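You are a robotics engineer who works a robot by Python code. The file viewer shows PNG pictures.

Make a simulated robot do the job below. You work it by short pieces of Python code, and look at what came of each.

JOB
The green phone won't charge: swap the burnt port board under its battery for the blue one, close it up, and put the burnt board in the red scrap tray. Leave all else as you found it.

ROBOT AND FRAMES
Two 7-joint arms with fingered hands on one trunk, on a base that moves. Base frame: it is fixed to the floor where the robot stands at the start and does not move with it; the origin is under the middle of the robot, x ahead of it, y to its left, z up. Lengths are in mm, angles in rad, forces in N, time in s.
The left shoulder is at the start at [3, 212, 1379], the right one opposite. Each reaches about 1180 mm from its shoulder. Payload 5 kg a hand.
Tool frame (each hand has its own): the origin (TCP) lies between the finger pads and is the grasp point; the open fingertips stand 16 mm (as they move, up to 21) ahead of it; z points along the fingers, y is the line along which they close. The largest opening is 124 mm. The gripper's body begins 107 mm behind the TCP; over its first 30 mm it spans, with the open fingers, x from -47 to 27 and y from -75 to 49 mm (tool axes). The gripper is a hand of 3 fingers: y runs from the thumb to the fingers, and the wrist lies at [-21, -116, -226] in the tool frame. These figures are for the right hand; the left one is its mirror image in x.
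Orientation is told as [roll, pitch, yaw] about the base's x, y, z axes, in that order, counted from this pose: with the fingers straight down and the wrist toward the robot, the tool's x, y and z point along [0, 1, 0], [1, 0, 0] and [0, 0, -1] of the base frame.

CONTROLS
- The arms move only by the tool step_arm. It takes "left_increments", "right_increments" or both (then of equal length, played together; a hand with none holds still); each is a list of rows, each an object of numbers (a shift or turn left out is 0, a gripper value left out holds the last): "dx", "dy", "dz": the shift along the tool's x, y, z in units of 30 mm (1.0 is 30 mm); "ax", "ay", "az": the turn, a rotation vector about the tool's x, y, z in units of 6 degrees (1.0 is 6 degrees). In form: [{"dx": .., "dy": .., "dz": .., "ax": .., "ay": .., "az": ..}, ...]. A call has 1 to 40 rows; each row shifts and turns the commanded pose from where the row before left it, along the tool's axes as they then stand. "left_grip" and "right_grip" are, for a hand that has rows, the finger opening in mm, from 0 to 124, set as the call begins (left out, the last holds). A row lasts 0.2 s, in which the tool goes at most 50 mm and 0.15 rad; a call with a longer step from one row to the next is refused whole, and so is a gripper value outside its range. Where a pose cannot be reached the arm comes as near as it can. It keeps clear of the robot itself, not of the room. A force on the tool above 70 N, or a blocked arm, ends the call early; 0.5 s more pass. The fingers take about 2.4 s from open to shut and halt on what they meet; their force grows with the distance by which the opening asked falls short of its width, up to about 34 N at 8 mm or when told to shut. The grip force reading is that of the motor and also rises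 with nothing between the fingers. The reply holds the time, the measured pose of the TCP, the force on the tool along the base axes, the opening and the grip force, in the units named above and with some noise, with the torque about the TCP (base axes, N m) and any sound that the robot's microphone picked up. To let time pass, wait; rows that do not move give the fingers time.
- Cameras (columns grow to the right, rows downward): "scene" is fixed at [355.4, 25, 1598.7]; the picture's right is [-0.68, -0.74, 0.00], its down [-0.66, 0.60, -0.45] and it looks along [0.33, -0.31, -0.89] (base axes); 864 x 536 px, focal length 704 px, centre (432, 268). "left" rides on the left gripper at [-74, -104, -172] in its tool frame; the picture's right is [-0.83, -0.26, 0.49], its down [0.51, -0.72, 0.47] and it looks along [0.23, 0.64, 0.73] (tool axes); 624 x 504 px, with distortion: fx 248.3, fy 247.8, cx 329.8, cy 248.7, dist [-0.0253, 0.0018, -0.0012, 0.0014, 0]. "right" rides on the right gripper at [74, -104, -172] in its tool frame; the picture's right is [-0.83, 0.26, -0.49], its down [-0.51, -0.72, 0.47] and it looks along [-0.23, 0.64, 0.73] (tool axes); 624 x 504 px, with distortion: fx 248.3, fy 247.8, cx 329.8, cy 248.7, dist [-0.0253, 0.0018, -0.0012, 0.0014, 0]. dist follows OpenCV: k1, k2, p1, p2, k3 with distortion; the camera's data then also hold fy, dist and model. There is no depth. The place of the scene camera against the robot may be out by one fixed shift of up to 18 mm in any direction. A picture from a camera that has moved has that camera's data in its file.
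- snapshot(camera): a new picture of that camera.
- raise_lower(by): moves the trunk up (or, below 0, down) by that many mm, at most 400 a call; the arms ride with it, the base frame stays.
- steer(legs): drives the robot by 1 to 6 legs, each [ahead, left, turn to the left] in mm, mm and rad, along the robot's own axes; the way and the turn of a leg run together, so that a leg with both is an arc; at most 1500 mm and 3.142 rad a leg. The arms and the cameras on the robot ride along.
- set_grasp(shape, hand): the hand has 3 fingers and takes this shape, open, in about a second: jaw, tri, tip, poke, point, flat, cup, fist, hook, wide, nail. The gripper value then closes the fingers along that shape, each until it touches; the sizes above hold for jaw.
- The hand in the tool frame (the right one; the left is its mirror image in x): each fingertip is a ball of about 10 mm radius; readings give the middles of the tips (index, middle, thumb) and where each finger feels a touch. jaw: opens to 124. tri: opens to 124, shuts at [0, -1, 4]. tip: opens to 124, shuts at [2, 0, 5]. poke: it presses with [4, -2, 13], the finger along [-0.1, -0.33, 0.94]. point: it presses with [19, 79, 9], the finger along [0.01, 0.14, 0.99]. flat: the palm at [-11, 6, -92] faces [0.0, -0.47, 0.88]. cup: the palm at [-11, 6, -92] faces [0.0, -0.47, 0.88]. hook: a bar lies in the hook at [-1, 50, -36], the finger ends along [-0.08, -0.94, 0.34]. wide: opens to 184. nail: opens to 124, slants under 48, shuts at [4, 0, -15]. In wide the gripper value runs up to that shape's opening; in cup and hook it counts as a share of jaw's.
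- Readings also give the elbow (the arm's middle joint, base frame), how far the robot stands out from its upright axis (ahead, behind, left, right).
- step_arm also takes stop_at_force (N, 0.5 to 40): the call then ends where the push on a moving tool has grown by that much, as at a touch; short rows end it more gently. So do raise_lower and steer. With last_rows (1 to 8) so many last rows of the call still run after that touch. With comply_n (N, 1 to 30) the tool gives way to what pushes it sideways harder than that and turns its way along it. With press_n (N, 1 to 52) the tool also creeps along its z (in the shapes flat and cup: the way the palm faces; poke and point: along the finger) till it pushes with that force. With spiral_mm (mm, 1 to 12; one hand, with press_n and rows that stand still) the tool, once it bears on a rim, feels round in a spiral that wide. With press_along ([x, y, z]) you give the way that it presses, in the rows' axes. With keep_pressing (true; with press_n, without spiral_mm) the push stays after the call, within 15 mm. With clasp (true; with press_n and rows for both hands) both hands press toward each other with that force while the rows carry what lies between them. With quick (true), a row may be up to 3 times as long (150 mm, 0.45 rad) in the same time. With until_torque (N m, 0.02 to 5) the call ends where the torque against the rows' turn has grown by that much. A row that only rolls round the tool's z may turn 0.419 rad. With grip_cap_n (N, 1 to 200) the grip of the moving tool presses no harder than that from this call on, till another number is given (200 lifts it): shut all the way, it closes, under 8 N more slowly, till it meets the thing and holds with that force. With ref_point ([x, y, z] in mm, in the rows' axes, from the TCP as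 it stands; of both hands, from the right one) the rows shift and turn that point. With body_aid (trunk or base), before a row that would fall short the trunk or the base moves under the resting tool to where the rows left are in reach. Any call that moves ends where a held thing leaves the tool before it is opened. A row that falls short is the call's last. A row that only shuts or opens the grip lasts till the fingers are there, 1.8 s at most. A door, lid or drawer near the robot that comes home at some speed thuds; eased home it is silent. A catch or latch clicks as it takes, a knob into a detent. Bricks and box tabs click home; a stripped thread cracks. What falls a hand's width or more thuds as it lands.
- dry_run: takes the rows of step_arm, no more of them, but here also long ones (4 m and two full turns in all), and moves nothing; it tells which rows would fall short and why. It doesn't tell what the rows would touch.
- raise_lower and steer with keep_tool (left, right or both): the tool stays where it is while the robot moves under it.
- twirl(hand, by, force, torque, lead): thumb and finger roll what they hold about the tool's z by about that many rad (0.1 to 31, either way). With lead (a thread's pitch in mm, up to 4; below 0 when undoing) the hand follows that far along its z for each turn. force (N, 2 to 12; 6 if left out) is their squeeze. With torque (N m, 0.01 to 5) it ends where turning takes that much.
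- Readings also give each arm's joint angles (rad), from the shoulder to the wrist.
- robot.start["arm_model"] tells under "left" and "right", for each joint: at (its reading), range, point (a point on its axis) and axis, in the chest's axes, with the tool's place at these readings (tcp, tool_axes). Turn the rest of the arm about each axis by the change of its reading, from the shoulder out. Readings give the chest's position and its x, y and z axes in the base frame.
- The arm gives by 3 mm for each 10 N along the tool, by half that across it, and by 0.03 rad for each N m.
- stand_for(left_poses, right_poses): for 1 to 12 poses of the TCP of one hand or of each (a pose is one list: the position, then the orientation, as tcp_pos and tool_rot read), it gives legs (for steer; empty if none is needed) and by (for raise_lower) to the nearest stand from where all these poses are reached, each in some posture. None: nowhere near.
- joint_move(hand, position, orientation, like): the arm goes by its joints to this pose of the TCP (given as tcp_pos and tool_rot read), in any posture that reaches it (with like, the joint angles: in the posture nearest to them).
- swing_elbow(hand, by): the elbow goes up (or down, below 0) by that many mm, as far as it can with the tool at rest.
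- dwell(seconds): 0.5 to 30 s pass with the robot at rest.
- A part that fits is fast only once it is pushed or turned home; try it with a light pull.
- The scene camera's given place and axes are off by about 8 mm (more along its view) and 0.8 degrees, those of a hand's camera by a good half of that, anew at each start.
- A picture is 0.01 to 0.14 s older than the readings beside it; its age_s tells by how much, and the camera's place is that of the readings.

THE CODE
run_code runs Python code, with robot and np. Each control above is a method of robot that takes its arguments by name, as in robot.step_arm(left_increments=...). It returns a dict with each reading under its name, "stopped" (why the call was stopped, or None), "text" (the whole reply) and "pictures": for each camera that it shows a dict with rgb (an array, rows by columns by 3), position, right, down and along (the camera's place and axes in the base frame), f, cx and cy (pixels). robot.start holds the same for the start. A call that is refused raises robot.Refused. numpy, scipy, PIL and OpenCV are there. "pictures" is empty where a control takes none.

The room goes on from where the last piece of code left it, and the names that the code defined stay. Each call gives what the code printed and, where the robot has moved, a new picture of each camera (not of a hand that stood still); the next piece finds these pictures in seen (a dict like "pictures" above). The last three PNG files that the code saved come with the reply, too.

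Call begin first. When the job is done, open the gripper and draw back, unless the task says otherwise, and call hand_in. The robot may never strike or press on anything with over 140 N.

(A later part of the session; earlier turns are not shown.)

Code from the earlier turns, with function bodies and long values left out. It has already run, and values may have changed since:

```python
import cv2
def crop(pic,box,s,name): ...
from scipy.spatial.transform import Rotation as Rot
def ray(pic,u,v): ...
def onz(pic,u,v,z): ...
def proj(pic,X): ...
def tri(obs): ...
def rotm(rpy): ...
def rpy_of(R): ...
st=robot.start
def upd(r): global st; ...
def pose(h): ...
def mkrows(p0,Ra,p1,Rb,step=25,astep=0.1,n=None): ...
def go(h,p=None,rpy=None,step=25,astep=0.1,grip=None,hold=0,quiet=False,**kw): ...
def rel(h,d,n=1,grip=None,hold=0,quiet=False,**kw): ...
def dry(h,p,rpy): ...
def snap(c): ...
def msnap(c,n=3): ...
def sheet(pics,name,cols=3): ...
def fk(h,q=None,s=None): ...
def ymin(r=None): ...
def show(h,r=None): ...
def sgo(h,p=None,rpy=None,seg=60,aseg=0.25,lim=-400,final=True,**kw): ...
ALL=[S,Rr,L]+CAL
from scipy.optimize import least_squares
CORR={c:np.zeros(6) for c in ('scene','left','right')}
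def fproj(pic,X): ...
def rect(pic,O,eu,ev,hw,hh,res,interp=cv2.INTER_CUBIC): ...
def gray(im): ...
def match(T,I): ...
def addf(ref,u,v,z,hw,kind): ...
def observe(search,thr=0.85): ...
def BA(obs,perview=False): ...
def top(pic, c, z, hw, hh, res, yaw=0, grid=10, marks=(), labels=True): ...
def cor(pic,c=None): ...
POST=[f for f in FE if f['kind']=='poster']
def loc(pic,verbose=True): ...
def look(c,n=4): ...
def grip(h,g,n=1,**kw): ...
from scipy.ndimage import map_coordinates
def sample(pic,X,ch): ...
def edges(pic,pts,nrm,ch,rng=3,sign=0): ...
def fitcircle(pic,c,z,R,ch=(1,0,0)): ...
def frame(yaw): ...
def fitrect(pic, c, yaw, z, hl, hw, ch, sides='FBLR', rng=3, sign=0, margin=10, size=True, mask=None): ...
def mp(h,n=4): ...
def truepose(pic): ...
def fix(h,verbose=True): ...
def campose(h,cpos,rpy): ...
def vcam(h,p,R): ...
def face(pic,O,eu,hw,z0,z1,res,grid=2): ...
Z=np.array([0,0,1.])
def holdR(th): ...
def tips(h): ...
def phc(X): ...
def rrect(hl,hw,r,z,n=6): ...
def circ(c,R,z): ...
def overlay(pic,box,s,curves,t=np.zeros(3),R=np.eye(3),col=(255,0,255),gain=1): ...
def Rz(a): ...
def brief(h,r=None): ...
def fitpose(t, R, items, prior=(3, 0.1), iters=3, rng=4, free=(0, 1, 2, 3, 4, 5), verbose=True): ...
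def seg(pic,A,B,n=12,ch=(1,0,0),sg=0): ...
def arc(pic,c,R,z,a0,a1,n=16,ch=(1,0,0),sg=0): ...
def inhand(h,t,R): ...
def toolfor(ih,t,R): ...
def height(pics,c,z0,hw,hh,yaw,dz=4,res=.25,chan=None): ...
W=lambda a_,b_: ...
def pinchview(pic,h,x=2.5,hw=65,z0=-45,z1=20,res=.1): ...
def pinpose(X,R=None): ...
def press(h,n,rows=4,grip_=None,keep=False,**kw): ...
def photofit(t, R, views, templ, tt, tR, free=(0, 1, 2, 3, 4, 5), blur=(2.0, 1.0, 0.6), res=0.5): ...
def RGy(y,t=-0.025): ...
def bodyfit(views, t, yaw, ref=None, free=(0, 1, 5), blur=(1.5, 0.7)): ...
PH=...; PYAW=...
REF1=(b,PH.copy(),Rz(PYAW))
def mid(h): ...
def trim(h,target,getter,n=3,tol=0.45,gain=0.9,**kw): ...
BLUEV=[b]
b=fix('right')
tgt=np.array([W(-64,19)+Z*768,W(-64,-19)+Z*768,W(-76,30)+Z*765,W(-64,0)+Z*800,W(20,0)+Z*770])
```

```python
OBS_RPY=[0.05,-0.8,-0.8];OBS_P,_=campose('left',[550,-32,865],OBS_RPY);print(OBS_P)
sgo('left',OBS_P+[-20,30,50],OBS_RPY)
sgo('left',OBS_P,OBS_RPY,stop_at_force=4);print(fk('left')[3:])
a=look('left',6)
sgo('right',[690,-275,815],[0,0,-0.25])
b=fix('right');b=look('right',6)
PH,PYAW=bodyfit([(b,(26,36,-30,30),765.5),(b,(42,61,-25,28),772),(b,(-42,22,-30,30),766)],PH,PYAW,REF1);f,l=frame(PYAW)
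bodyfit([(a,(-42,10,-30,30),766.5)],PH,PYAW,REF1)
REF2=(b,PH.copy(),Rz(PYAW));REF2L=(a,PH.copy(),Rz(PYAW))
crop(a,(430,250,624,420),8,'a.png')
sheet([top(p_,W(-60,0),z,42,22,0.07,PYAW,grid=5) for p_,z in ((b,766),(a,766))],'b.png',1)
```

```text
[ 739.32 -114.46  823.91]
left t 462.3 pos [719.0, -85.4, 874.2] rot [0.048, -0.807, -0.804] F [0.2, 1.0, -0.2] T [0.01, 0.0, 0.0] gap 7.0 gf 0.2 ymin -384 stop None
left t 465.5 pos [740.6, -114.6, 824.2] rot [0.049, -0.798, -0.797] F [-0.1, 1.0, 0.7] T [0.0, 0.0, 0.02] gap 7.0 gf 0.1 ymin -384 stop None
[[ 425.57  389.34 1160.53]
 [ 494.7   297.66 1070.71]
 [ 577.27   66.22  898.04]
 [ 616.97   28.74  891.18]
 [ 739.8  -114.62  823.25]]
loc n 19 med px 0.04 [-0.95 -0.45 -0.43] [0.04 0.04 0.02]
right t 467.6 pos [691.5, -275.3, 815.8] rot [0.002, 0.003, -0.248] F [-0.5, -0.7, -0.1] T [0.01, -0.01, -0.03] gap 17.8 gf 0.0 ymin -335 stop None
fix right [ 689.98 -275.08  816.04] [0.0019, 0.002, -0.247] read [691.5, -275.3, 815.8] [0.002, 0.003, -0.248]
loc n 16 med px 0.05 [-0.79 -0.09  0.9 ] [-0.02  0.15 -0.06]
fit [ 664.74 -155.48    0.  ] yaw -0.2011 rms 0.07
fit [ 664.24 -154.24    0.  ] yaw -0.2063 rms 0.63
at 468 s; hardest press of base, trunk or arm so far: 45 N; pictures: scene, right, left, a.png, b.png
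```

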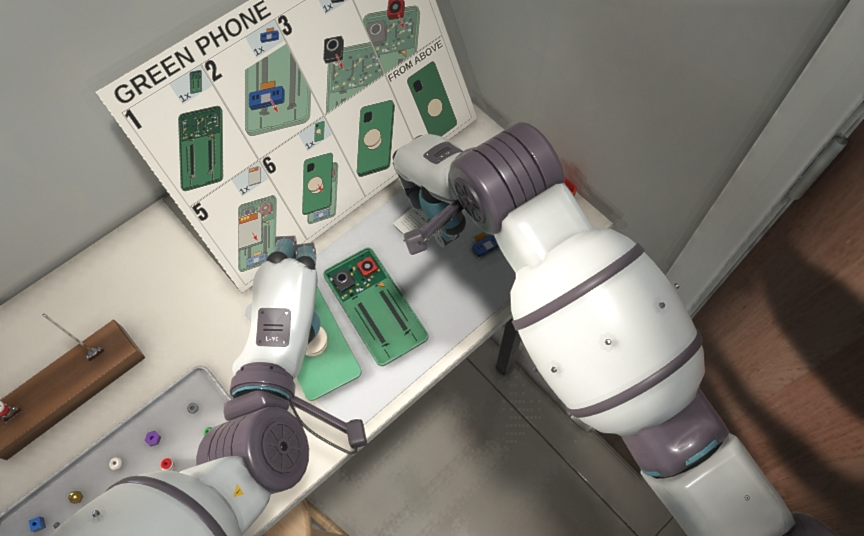

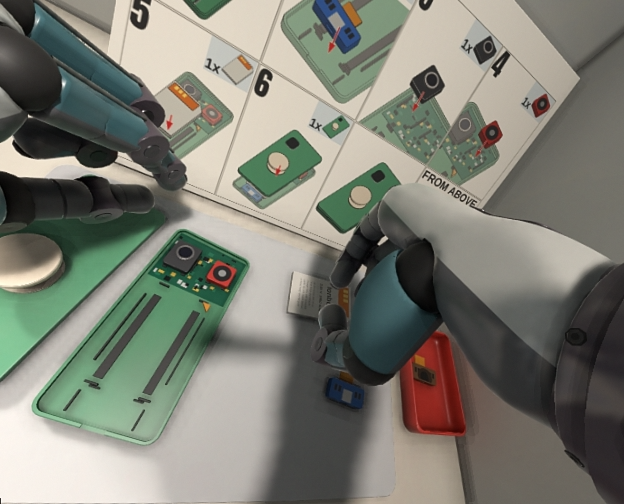

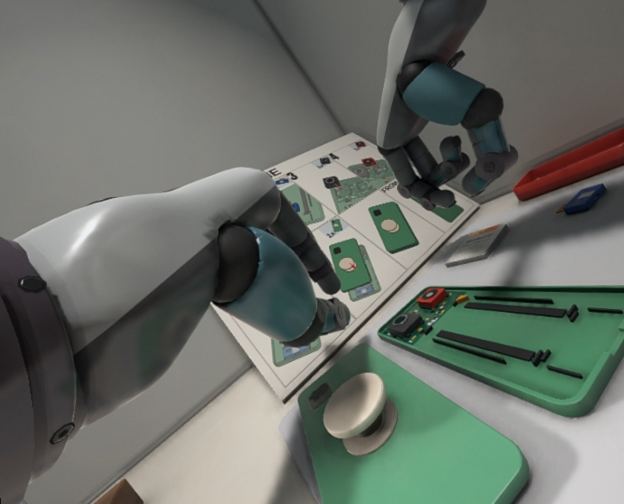

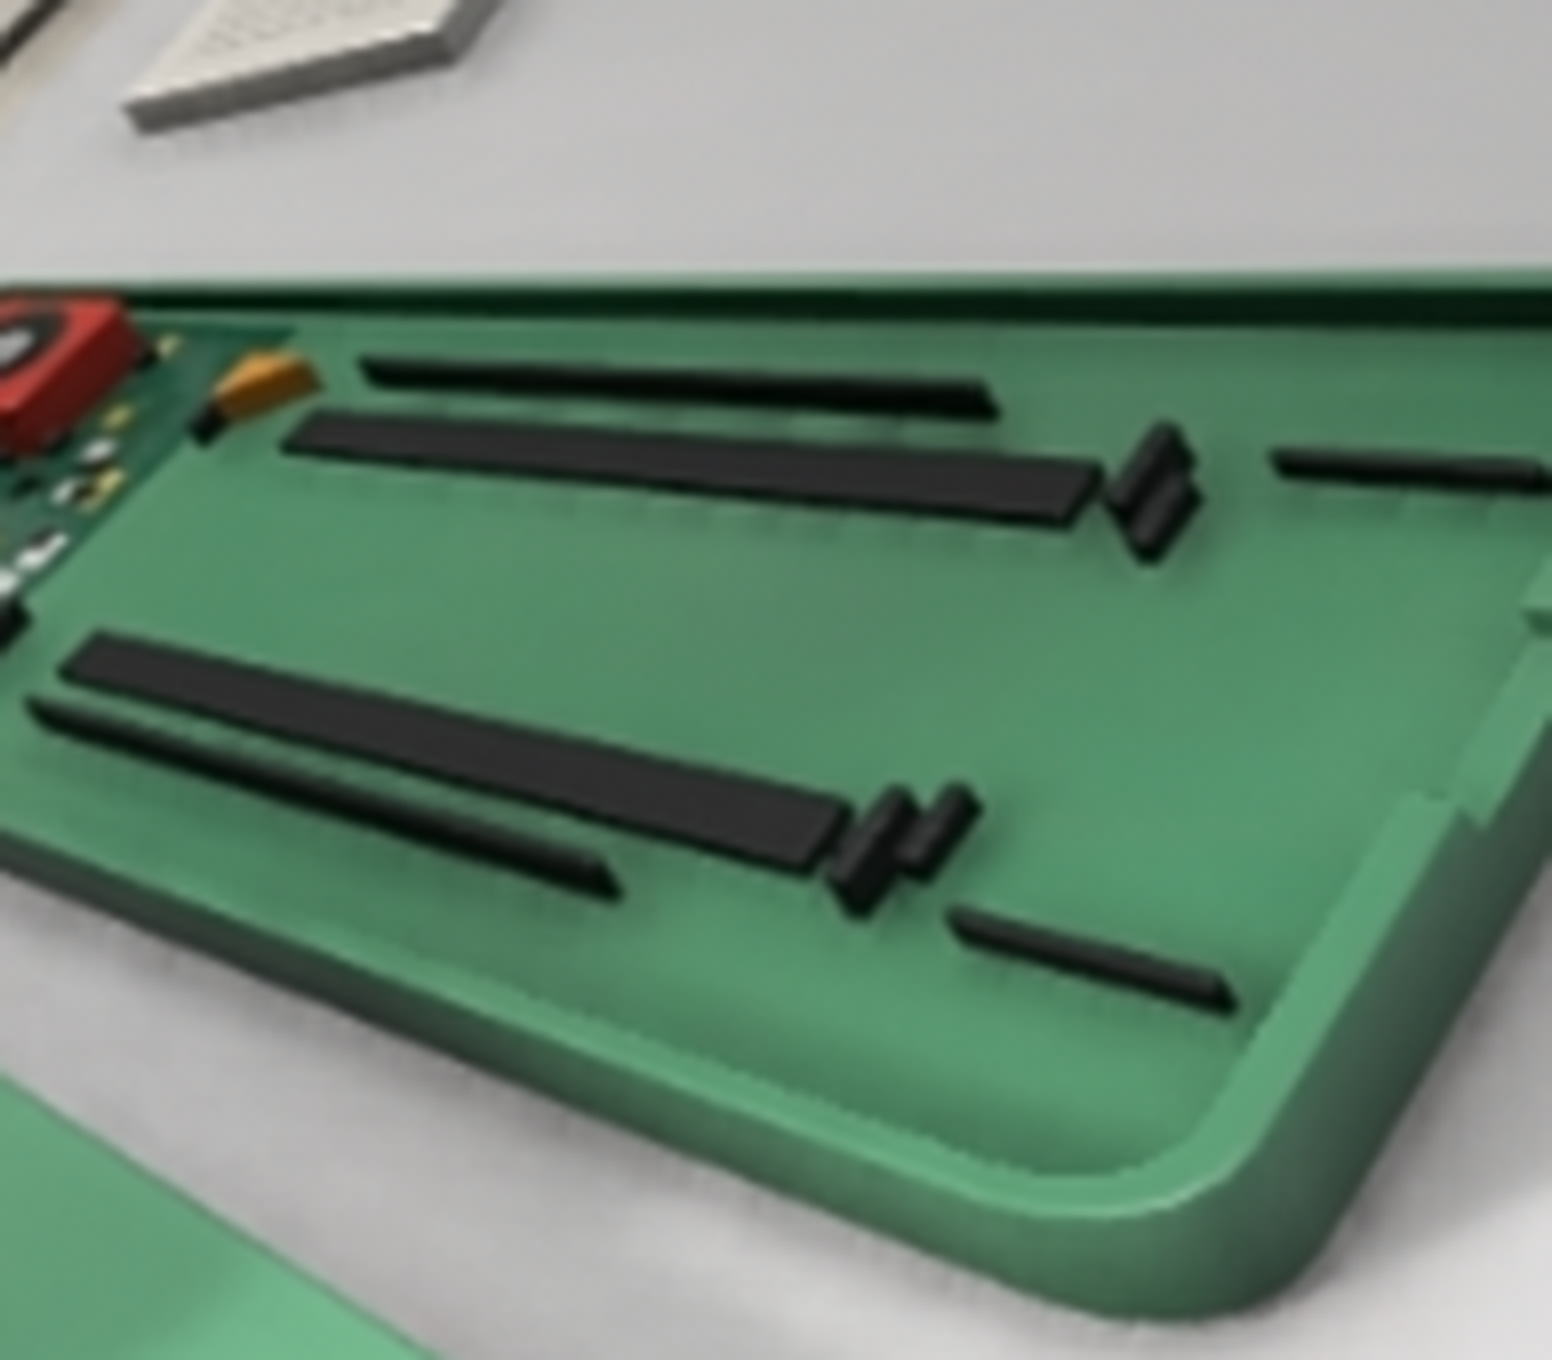

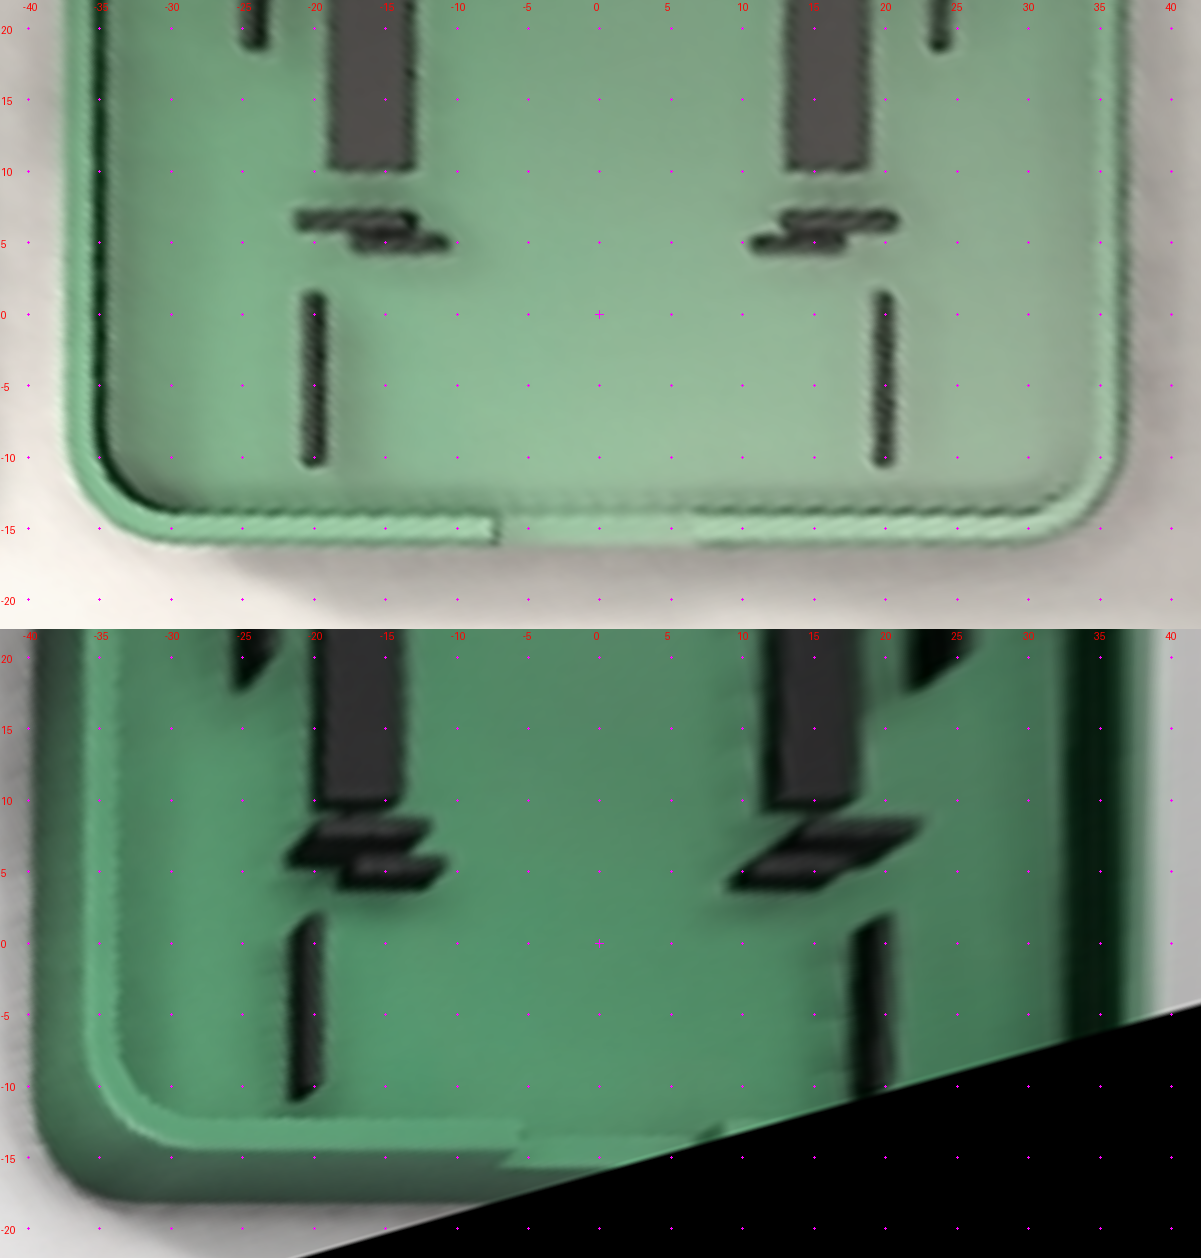

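```python
BT=np.array([627.2,-321.7,768]);BY=-0.2195;fb,lb=frame(BY)
REFBL=(BLUEV[1],np.array([627.19,-321.85,768]),Rz(-0.2183))
RG=RGy(BY,-0.04);PIN=np.array([4.0,-1.5,-15.1])
tgt=BT+1.8*lb-0.5*fb;tgt[2]=775.6
PB=pinpose(tgt)
sgo('right',PB+Z*30,RG)
go('right',PB+Z*10,RG,step=5,hold=1);b=fix('right');print(st['right_fingertips'])
trim('right',tgt+Z*5,lambda:mid('right'),n=2)
b=trim('right',tgt,lambda:mid('right'),n=3,tol=.4);print(tips('right'),st['right_tool_rot']);brief('right')
crop(b,(270,250,390,360),9,'b.png')
```

```text
right t 469.6 pos [626.7, -324.3, 792.5] rot [0.001, -0.04, -0.22] F [-0.2, 0.1, -0.5] T [-0.02, 0.0, -0.01] gap 17.8 gf 0.1 ymin -379 stop None
right t 470.9 pos [628.6, -324.9, 771.0] rot [0.002, -0.038, -0.221] F [0.1, 0.2, 1.2] T [0.02, 0.01, 0.0] gap 17.8 gf 0.0 ymin -378 stop None
fix right [ 628.4  -323.74  770.6 ] [0.0009, -0.0387, -0.2221] read [628.6, -324.9, 771.0] [0.002, -0.038, -0.221]
[[5.4, 18.9, -14.0], [-12.5, -4.0, -57.6], [3.0, -20.3, -16.1]]
  err [-0.94 -0.47 -5.03] F [0.1, 0.2, 1.2]
  err [-0.27  0.33 -0.17] F [-0.3, 0.4, -0.4]
  err [-0.27  0.29 -5.11] F [-0.3, 0.4, -0.4]
  err [ 0.28  0.01 -0.45] F [0.4, 0.3, -0.1]
  err [0.25 0.23 0.67] F [-0.8, 0.4, -0.3]
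  err [ 0.33 -0.14 -0.35] F [-0.6, 0.9, 0.5] None
[[ 646.19 -322.84  775.66]
 [ 618.27 -334.95  818.32]
 [ 607.37 -316.56  776.23]] [0.0011, -0.0389, -0.2215]
right [627.11, -324.06, 760.93] F [-0.6, 0.9, 0.5] T [0.0, 0.04, -0.01] gap 17.8 | other F [1.0, 0.6, 0.2] gap 7.0 []
at 475 s; hardest press of base, trunk or arm so far: 45 N; pictures: scene, right, b.png
```

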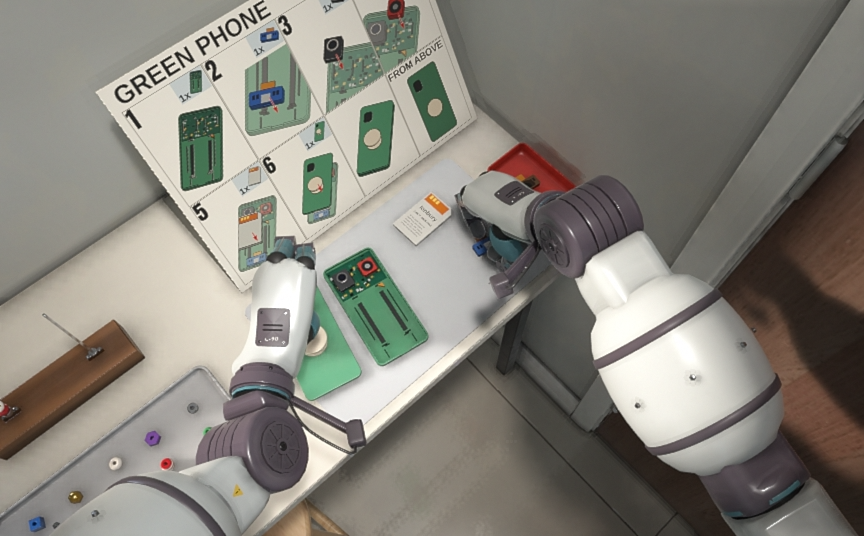

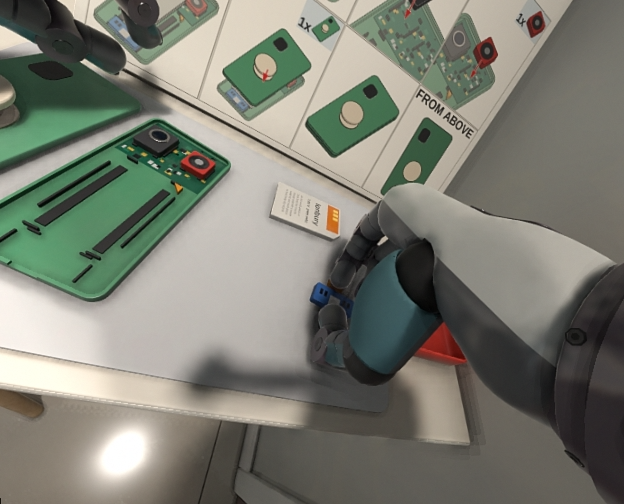

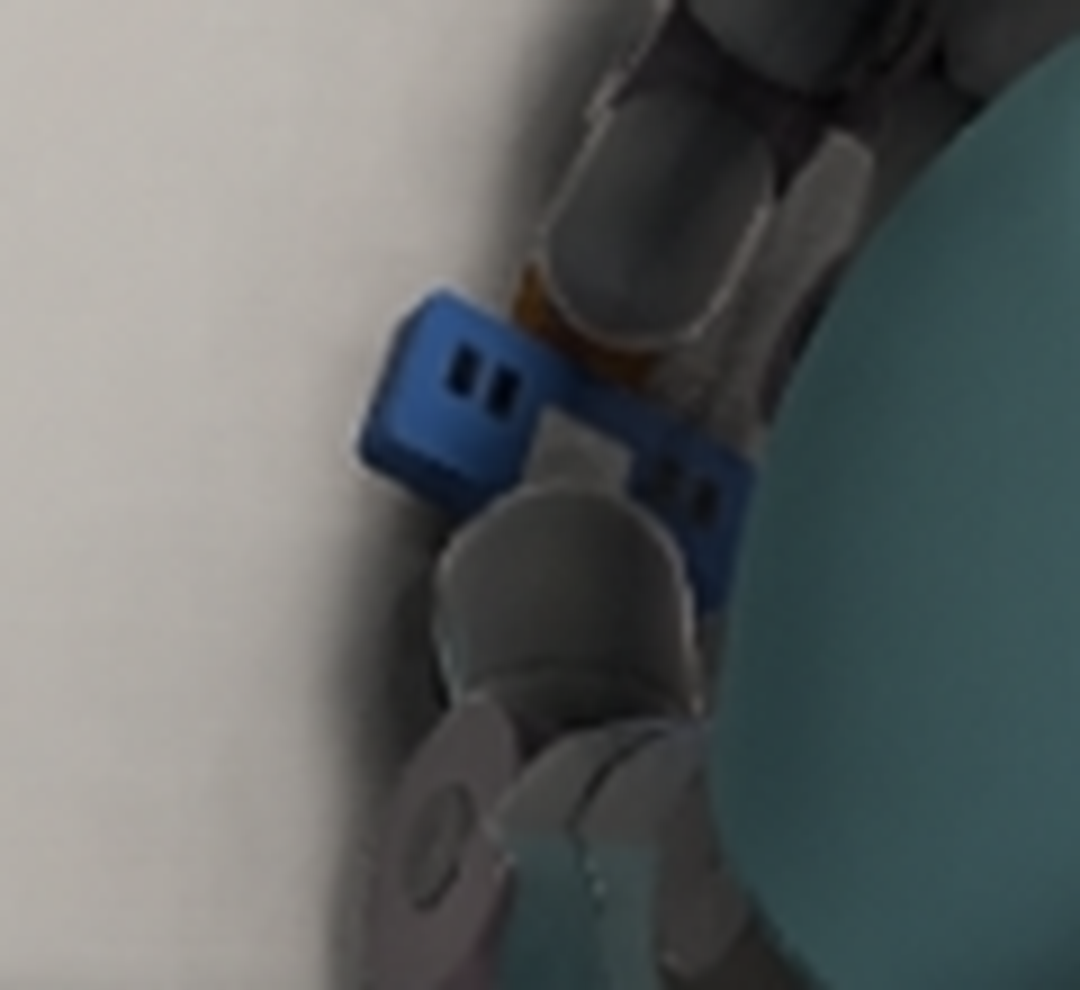

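```python
rel('right',[0,0,-0.7],n=1,hold=2)
r=grip('right',0,6,grip_cap_n=6);show('right')
r=grip('right',0,4,grip_cap_n=14);show('right');print(st['right_fingertips'])
b=fix('right');BG0=b
rel('right',[0,0,30],n=8,hold=1)
b=fix('right');BG1=b
RG=RGy(PYAW,-0.04)
PB=pinpose(W(-64.7,1.8)+Z*779.6)
p0,Ra=pose('right')
print(robot.dry_run(right_increments=mkrows(p0,Ra,PB+Z*30,RG)+mkrows(PB+Z*30,RG,PB,RG))['text'])
sgo('right',PB+Z*30,RG)
go('right',PB+Z*10,RG,step=4,hold=2)
b=fix('right');b=look('right',6);a=look('left',6)
crop(a,(470,250,624,420),8,'a.png');crop(b,(270,250,390,360),9,'b.png')
```

```text
right t 475.2 pos [628.3, -324.9, 759.4] rot [0.002, -0.04, -0.221] F [0.2, 0.8, 0.2] T [-0.02, 0.0, -0.01] gap 17.8 gf 0.0 ymin -377 stop None
right t 477.1 pos [628.3, -324.8, 759.7] rot [0.002, -0.04, -0.221] F [0.5, 0.2, 0.6] T [-0.01, 0.01, 0.02] gap 10.9 gf 5.9 ymin -377 stop None
   | right_touch: [[1.5, 8.1, -6.5], -, [-0.9, -8.7, -6.8]]
right t 478.0 pos [627.2, -324.8, 761.2] rot [0.002, -0.04, -0.221] F [-0.8, 0.8, 1.4] T [0.04, -0.02, -0.03] gap 9.1 gf 13.8 ymin -377 stop None
   | right_touch: [[0.3, 8.0, -5.5], -, [-1.9, -8.7, -6.5]]
[[4.6, 15.2, -14.2], [-13.5, -2.3, -70.4], [2.8, -16.9, -16.1]]
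fix right [ 627.5  -324.06  760.49] [0.001, -0.0401, -0.2214] read [627.2, -324.8, 761.2] [0.002, -0.04, -0.221]
right t 480.0 pos [627.8, -323.2, 789.4] rot [0.002, -0.04, -0.221] F [0.0, -1.0, 0.5] T [-0.04, -0.03, 0.03] gap 8.5 gf 14.1 ymin -379 stop None
   | right_touch: [[0.5, 8.0, -5.9], -, [-2.0, -9.3, -6.6]]
fix right [ 628.64 -324.31  789.58] [0.0013, -0.0408, -0.2217] read [627.8, -323.2, 789.4] [0.002, -0.04, -0.221]
every row is in reach
right fingertips at the last pose, as now bent (base frame): [[617.0, -144.0, 778.0], [594.0, -158.0, 835.0], [586.0, -140.0, 779.0]]
right t 484.0 pos [604.7, -146.2, 794.5] rot [0.0, -0.041, -0.205] F [-0.4, 0.3, 0.0] T [0.01, 0.02, 0.0] gap 8.5 gf 13.6 ymin -261 stop None
   | right_touch: [[0.3, 7.7, -6.5], -, [-1.5, -8.5, -6.1]]
right t 485.7 pos [602.9, -143.1, 775.4] rot [0.0, -0.042, -0.197] F [-1.0, 0.0, 0.4] T [0.02, -0.03, 0.01] gap 8.5 gf 13.8 ymin -260 stop None
   | right_touch: [[0.0, 8.8, -6.1], -, [-1.3, -8.9, -5.6]]
fix right [ 601.43 -143.02  775.03] [0.0017, -0.0419, -0.1974] read [602.9, -143.1, 775.4] [0.0, -0.042, -0.197]
loc n 18 med px 0.03 [ 0.08  0.21 -1.05] [0.03 0.19 0.04]
loc n 13 med px 0.05 [-1.19  0.25  0.09] [-0.15  0.02 -0.03]
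at 486 s; hardest press of base, trunk or arm so far: 45 N; pictures: scene, right, a.png, b.png
```

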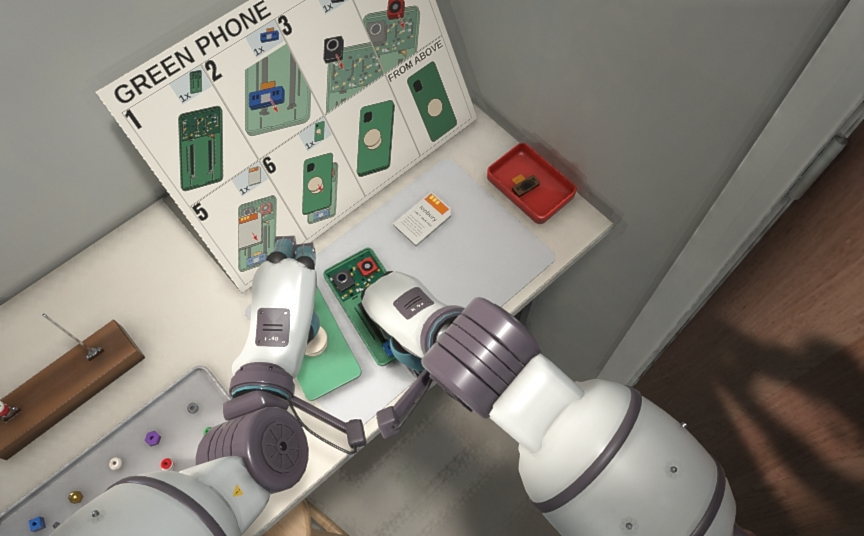

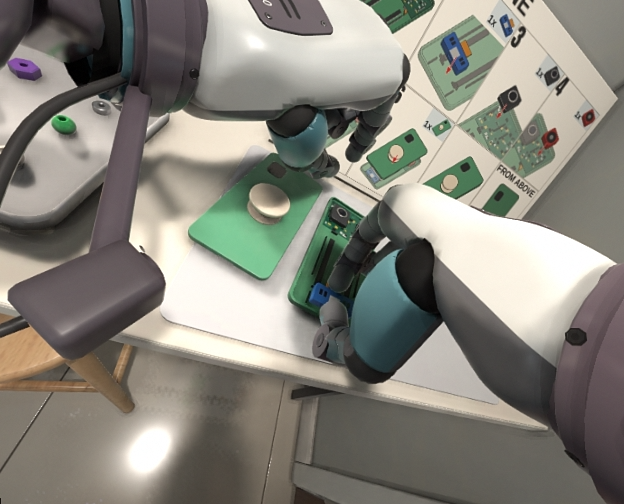

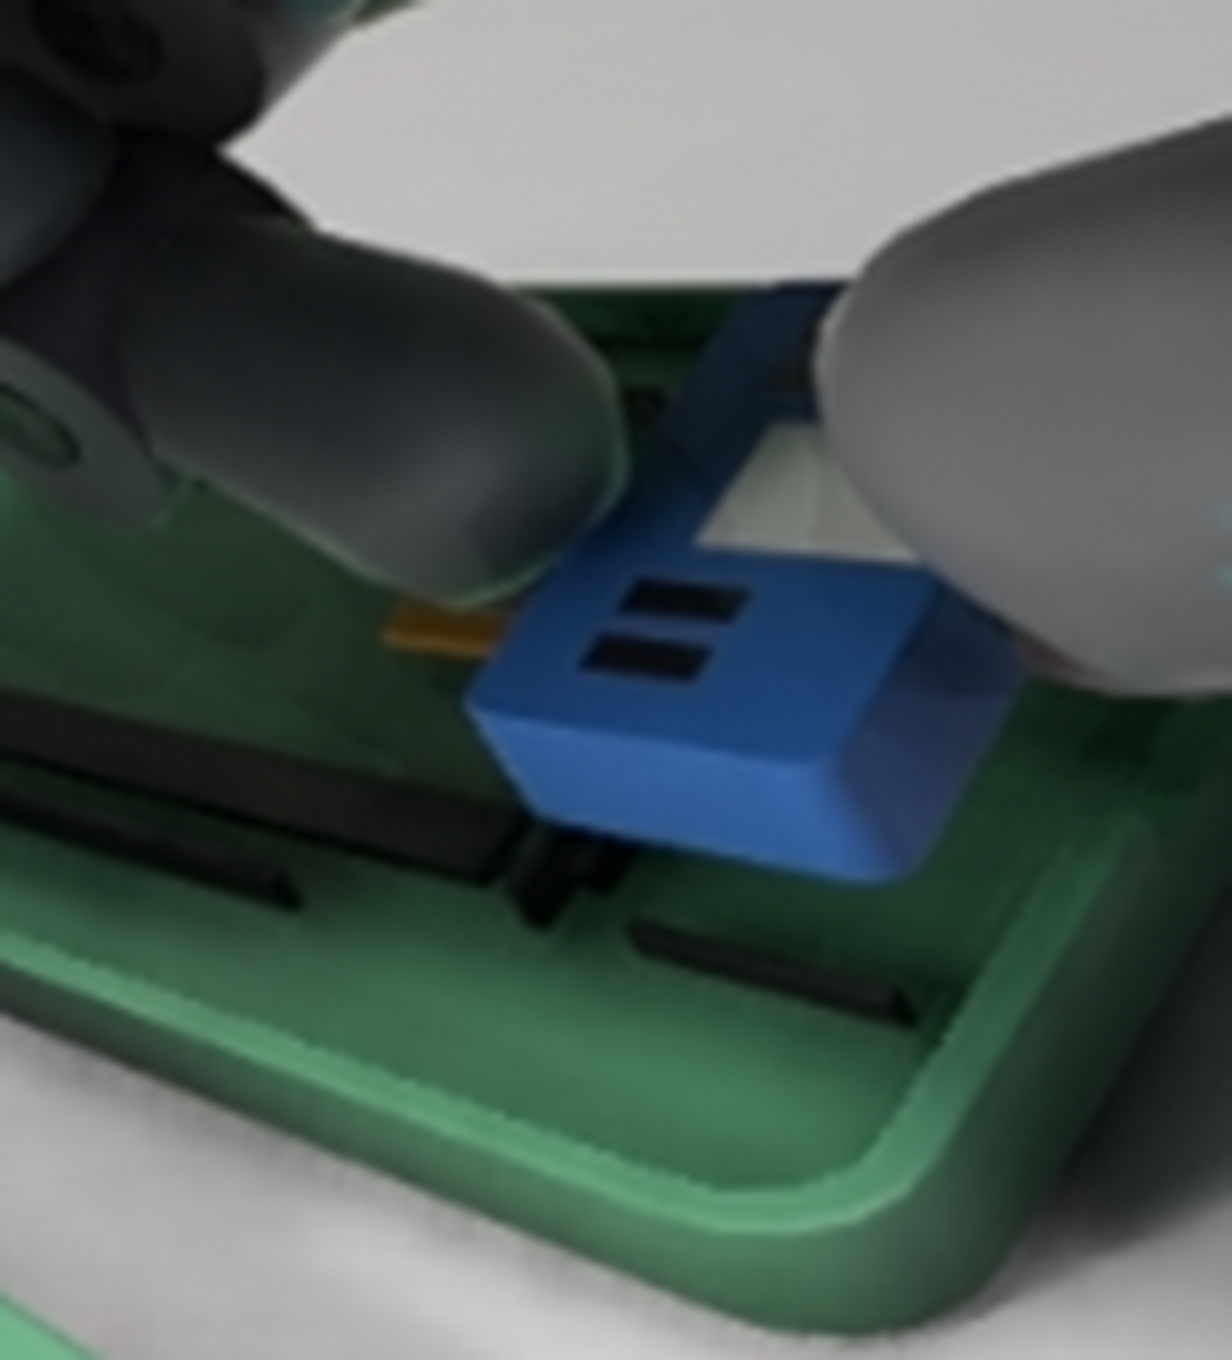

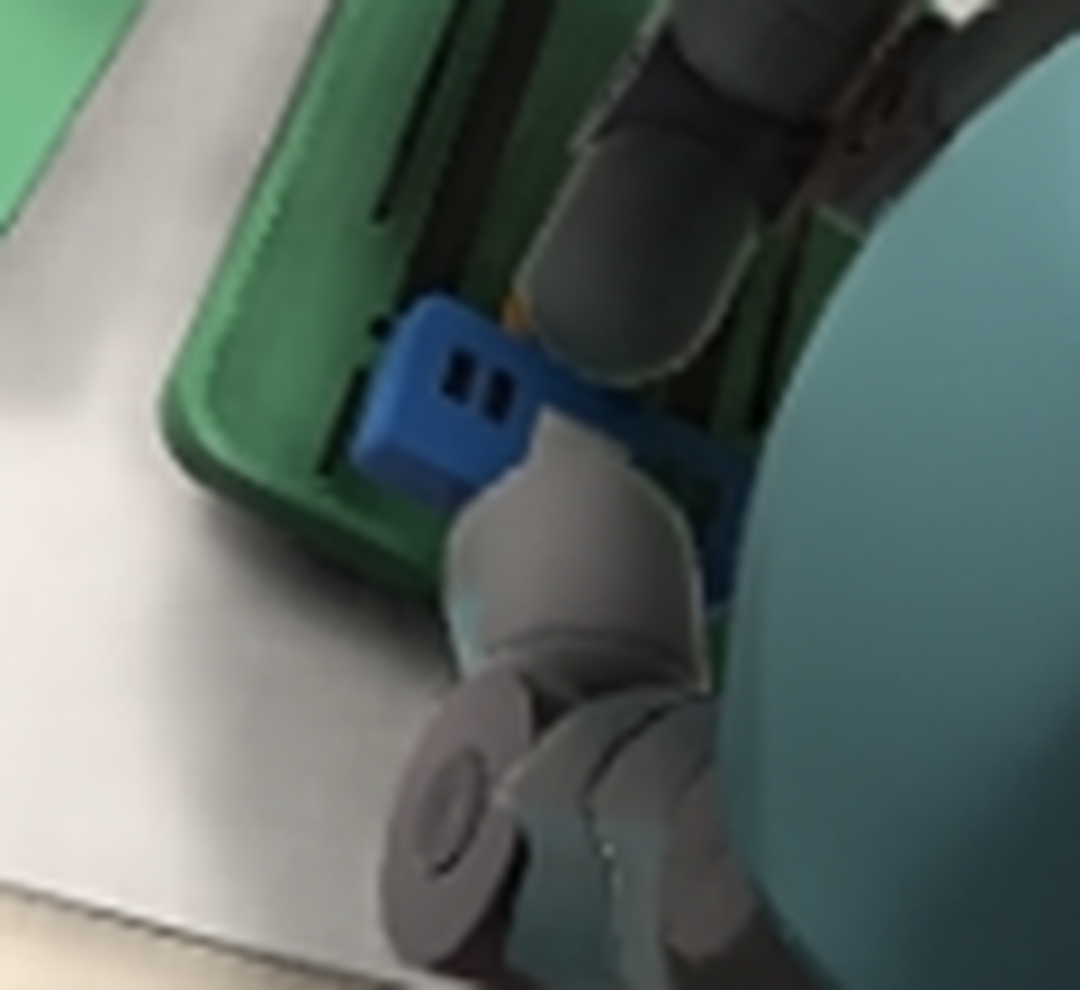

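```python
def edgeobs(q,pic,X,T,ch,sg,rng):
    uv=fproj(q,X);tv=fproj(q,X+.5*T)-uv;tv/=np.linalg.norm(tv,axis=1)[:,None]
    n=np.stack([-tv[:,1],tv[:,0]],1);s=np.arange(-rng,rng+1e-6,.05)
    im=pic['rgb'].astype(float)@np.array(ch,float);P_=uv[:,None,:]+s[None,:,None]*n[:,None,:]
    v=map_coordinates(im,[P_[...,1],P_[...,0]],order=3,mode='nearest')
    gd=np.gradient(cv2.GaussianBlur(v,(0,1),6),axis=1);gd=np.abs(gd) if sg==0 else gd*sg
    return uv+s[gd.argmax(1)][:,None]*n,n
def posterobs(pic):
    q=cor(pic);Xs=[];uv=[]
    for f_ in POST:
        if f_['T'] is None: continue
        I,ok=rect(q,f_['X'],f_['eu'],f_['ev'],f_['hw']+5,f_['hw']+5,.5)
        if ok.mean()<.9: continue
        m=match(f_['T'],gray(I))
        if m is None or m[2]<.9: continue
        Xs.append(f_['X']);uv.append(fproj(q,(f_['X']+f_['eu']*m[0]*.5+f_['ev']*m[1]*.5)[None])[0])
    return np.array(Xs).reshape(-1,3),np.array(uv).reshape(-1,2)
def loc2(pic,items,t,R,verbose=True):
    Xs,uv=posterobs(pic);c0=CORR[pic['cam']]
    for rng in (2.5,1.2):
        q=cor(pic);obs=[]
        for _,pts,tans,ch,sg in items:
            X=pts@R.T+t;u,n=edgeobs(q,pic,X,tans@R.T,ch,sg,rng);obs.append((X,u,n))
        def fn(x):
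            q=cor(pic,c0+x)
            return np.concatenate([((fproj(q,X)-u)*n).sum(1)/.25 for X,u,n in obs]+[(fproj(q,Xs)-uv).ravel()/.15,x/np.array([1,1,1,.003,.003,.003])])
        r=least_squares(fn,pic['pv'],loss='soft_l1',f_scale=1.5,x_scale=[1,1,1,.003,.003,.003]);old=pic['pv'];pic['pv']=r.x
    q=cor(pic)
    if verbose: print('loc2',r.x[:3],np.degrees(r.x[3:]),'edge res px',[round(float(np.median(((fproj(q,X)-u)*n).sum(1))),2) for X,u,n in obs])
RGB_=(-1,2,-1);LUM=(.3,.4,.3)
def bodyL(pic): return [seg(pic,(-66,36.75,761.6),(-25,36.75,761.6),ch=RGB_),seg(pic,(-66,36.75,768),(-25,36.75,768),ch=LUM),seg(pic,(-76.2,28,761.6),(-76.2,15,761.6),8,ch=RGB_),seg(pic,(-76.2,28,768),(-76.2,12,768),8,ch=LUM),seg(pic,(-74.1,28,768),(-74.1,12,768),8,ch=LUM),seg(pic,(-58,-36.75,768),(-48,-36.75,768),8,ch=RGB_)]
def bodyR(pic): return [seg(pic,(-66,36.75,761.6),(20,36.75,761.6),ch=RGB_),seg(pic,(-76.2,28,761.6),(-76.2,12,761.6),8,ch=RGB_),seg(pic,(-76.2,28,768),(-76.2,15,768),8,ch=LUM)]
BODYM=[rrect(76.2,36.75,8,761.6),rrect(76.2,36.75,8,768),rrect(74.1,34.7,6,768)]+[np.array([[-70.5,s*20,766.7],[-58.5,s*20,766.7]]) for s in (1,-1)]+[np.array([[-55,s*10.5,766.7],[-55,s*17.3,766.7]]) for s in (1,-1)]
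loc2(a,bodyL(a),PH,Rz(PYAW));loc2(b,bodyR(b),PH,Rz(PYAW))
HF,HL,TH=8.2,18.75,6.4
BRDM=[rrect(HF,HL,1.5,0,3),rrect(HF,HL,1.5,-TH,3),np.array([[2.4,5.1,0],[2.4,-5.1,0],[-7.4,-5.1,0],[-7.4,5.1,0],[2.4,5.1,0]])]
BL=(-1,0,1)
def brdL(pic): return [seg(pic,(-6,HL,0),(6,HL,0),ch=LUM),seg(pic,(-6,HL,-TH),(6,HL,-TH),ch=(0,-1,1)),seg(pic,(HF,16,0),(HF,9,0),8,ch=(0,-1,1)),seg(pic,(-HF,16,-TH),(-HF,8,-TH),8,ch=(0,-1,1)),seg(pic,(-HF,16,0),(-HF,7,0),8,ch=(0,0,1)),
   seg(pic,(1.5,5.1,0),(-5,5.1,0),8,ch=(1,0,-1)),seg(pic,(2.4,4,0),(2.4,-4,0),8,ch=(1,0,-1)),seg(pic,(HF,-9,0),(HF,-16,0),8,ch=(0,-1,1))]
def brdR(pic): return [seg(pic,(-6,HL,-TH),(6,HL,-TH),ch=(0,-1,1)),seg(pic,(HF,16,0),(HF,10,0),8,ch=(0,-1,1)),seg(pic,(-HF,16,-TH),(-HF,8,-TH),8,ch=(0,-1,1)),seg(pic,(2.4,4,0),(2.4,-4,0),8,ch=(1,0,-1)),seg(pic,(HF,-9,0),(HF,-16,0),8,ch=(0,-1,1))]
p,Rh=truepose(BG0);IHB=(Rh.T@(BT-p),Rh.T@Rz(BY))
p,Rh=truepose(b);tb=p+Rh@IHB[0];Rb=Rh@IHB[1];print('pred',phc(tb),Rot.from_matrix(Rb).as_euler('xyz')-[0,0,PYAW])
tb,Rb=fitpose(tb,Rb,brdL(a)+brdR(b),rng=2.5);print(phc(tb),np.round(Rot.from_matrix(Rz(-PYAW)@Rb).as_euler('xyz'),3).tolist())
def both(pic,box,s,gain=1.4):
    return overlay(pic,box,s,[c@Rz(PYAW).T+PH for c in BODYM]+[c@Rb.T+tb for c in BRDM],gain=gain)
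both(a,(500,270,624,420),8).save('a.png');both(b,(280,265,370,335),12).save('b.png')
```

```text
loc2 [-1.05 -0.42 -0.51] [-0.25 -0.02  0.03] edge res px [-0.34, 0.3, 0.1, -0.09, 0.01, -0.12]
loc2 [-0.26 -0.1  -2.21] [-0.07  0.15  0.08] edge res px [-0.2, 0.44, -0.11]
pred [[-66.34   2.49 783.12]] [ 0. -0.  0.]
pose [ 599.91 -138.39  784.06] [-0.0099, 0.0023, -0.1602] med px 0.29
[[-66.94   3.8  784.06]] [-0.01, 0.002, 0.041]
at 486 s; hardest press of base, trunk or arm so far: 45 N; pictures: a.png, b.png
```

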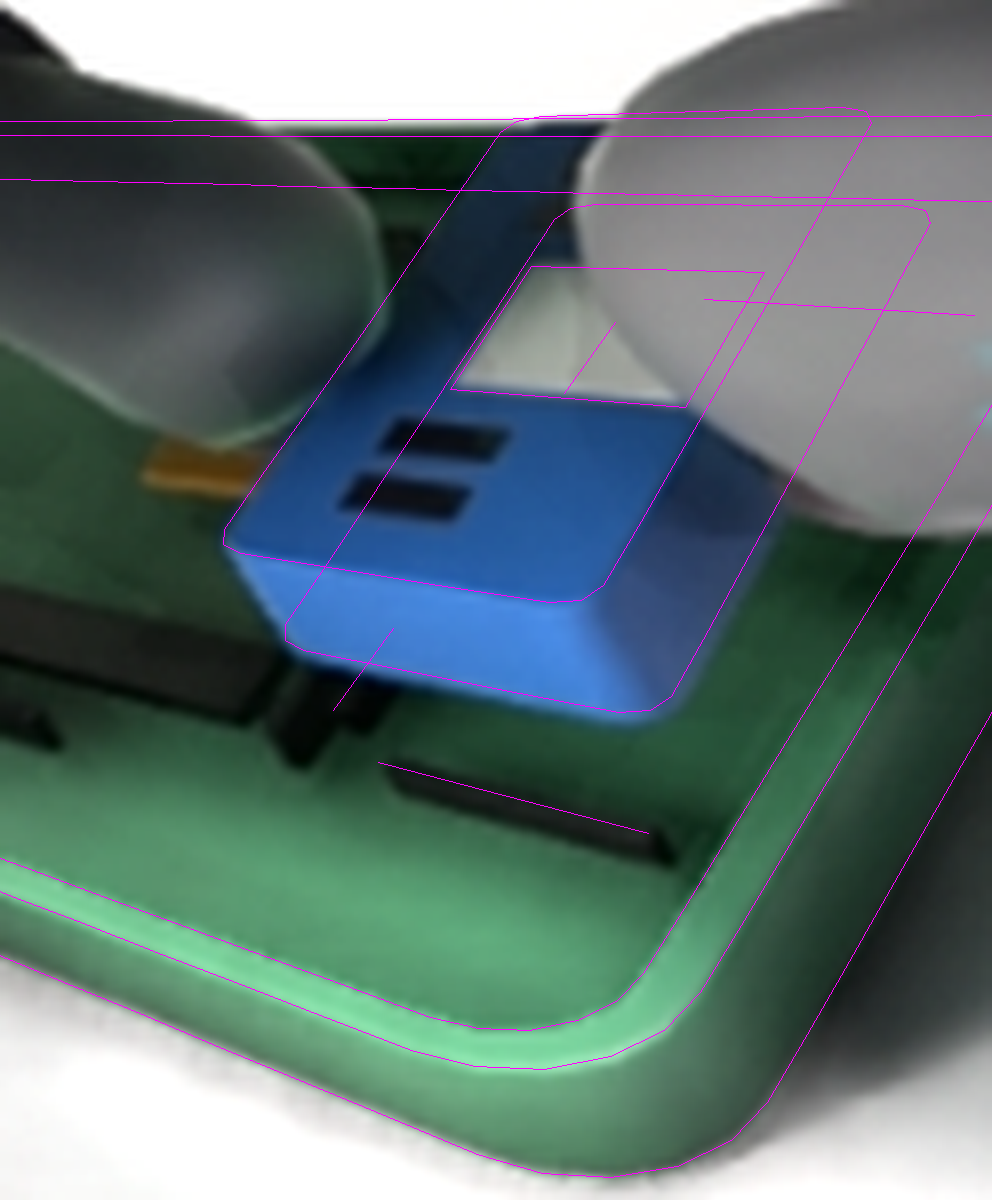

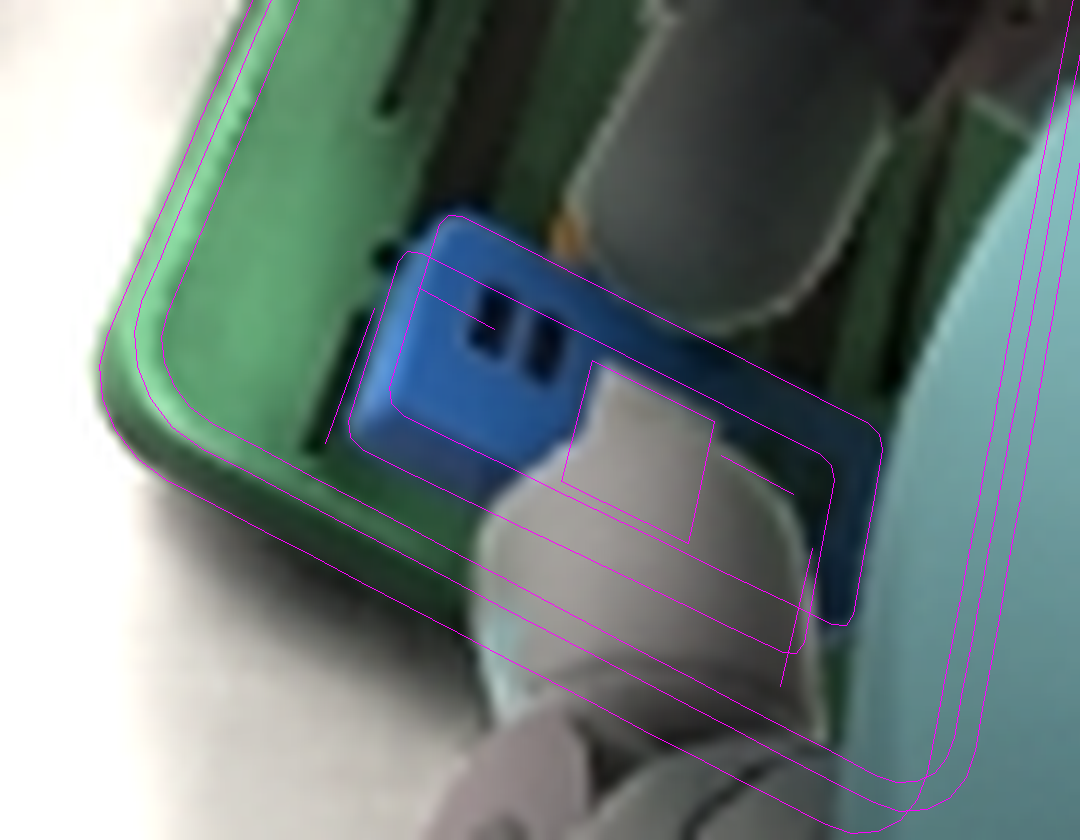

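```python
def brdphoto(a,b,tb,Rb,free=(0,1,2,3,4,5)):
    return photofit(tb,Rb,[(a,(-6,6,2.5,17)),(b,(-4,6,3,17)),(b,(0.5,6,-3,8))],REFBL[0],REFBL[1],REFBL[2],free=free,blur=(1.0,0.6),res=.3)
t2,R2=brdphoto(a,b,tb,Rz(PYAW+0.015),free=(0,1,2));print(phc(t2))
rel('right',1.7*f-3.0*l-7*Z,n=6,hold=2)
b=fix('right');b=look('right',6);a=look('left',6)
loc2(a,bodyL(a),PH,Rz(PYAW))
p,Rh=truepose(b);tb=p+Rh@IHB[0];Rb=Rh@IHB[1];print('pred',phc(tb),np.round(Rot.from_matrix(Rz(-PYAW)@Rb).as_euler('xyz'),3).tolist())
tb,Rb=brdphoto(a,b,tb,Rb,free=(0,1,2));print(phc(tb))
both(a,(500,270,624,420),8).save('a.png');both(b,(280,265,370,335),12).save('b.png')
```

```text
photo [ 600.21 -139.31  783.41] [0.0, 0.0, -0.1861] rms 0.29
[[-66.46   2.96 783.41]]
right t 487.4 pos [603.4, -145.8, 768.4] rot [0.0, -0.042, -0.197] F [0.1, 0.0, 0.1] T [-0.01, -0.01, 0.0] gap 9.2 gf 14.0 ymin -260 stop None
   | right_touch: [[0.2, 7.0, -7.9], -, [0.1, -9.3, -5.1]]
fix right [ 602.25 -145.85  768.38] [0.0018, -0.0414, -0.1967] read [603.4, -145.8, 768.4] [0.0, -0.042, -0.197]
loc n 17 med px 0.03 [-0.76 -0.28 -0.05] [-0.06  0.05  0.04]
loc n 14 med px 0.05 [-1.32  0.29  0.14] [-0.16  0.03 -0.01]
loc2 [-2.   -0.84 -0.84] [-0.33  0.12 -0.03] edge res px [-0.4, 0.25, 0.12, -0.07, 0.06, -0.01]
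pred [[-64.    -0.82 775.89]] [0.001, -0.001, 0.006]
photo [ 601.11 -142.18  776.13] [0.0008, -0.0013, -0.1947] rms 0.29
[[-65.     0.32 776.13]]
at 487 s; hardest press of base, trunk or arm so far: 45 N; pictures: scene, right, a.png, b.png
```

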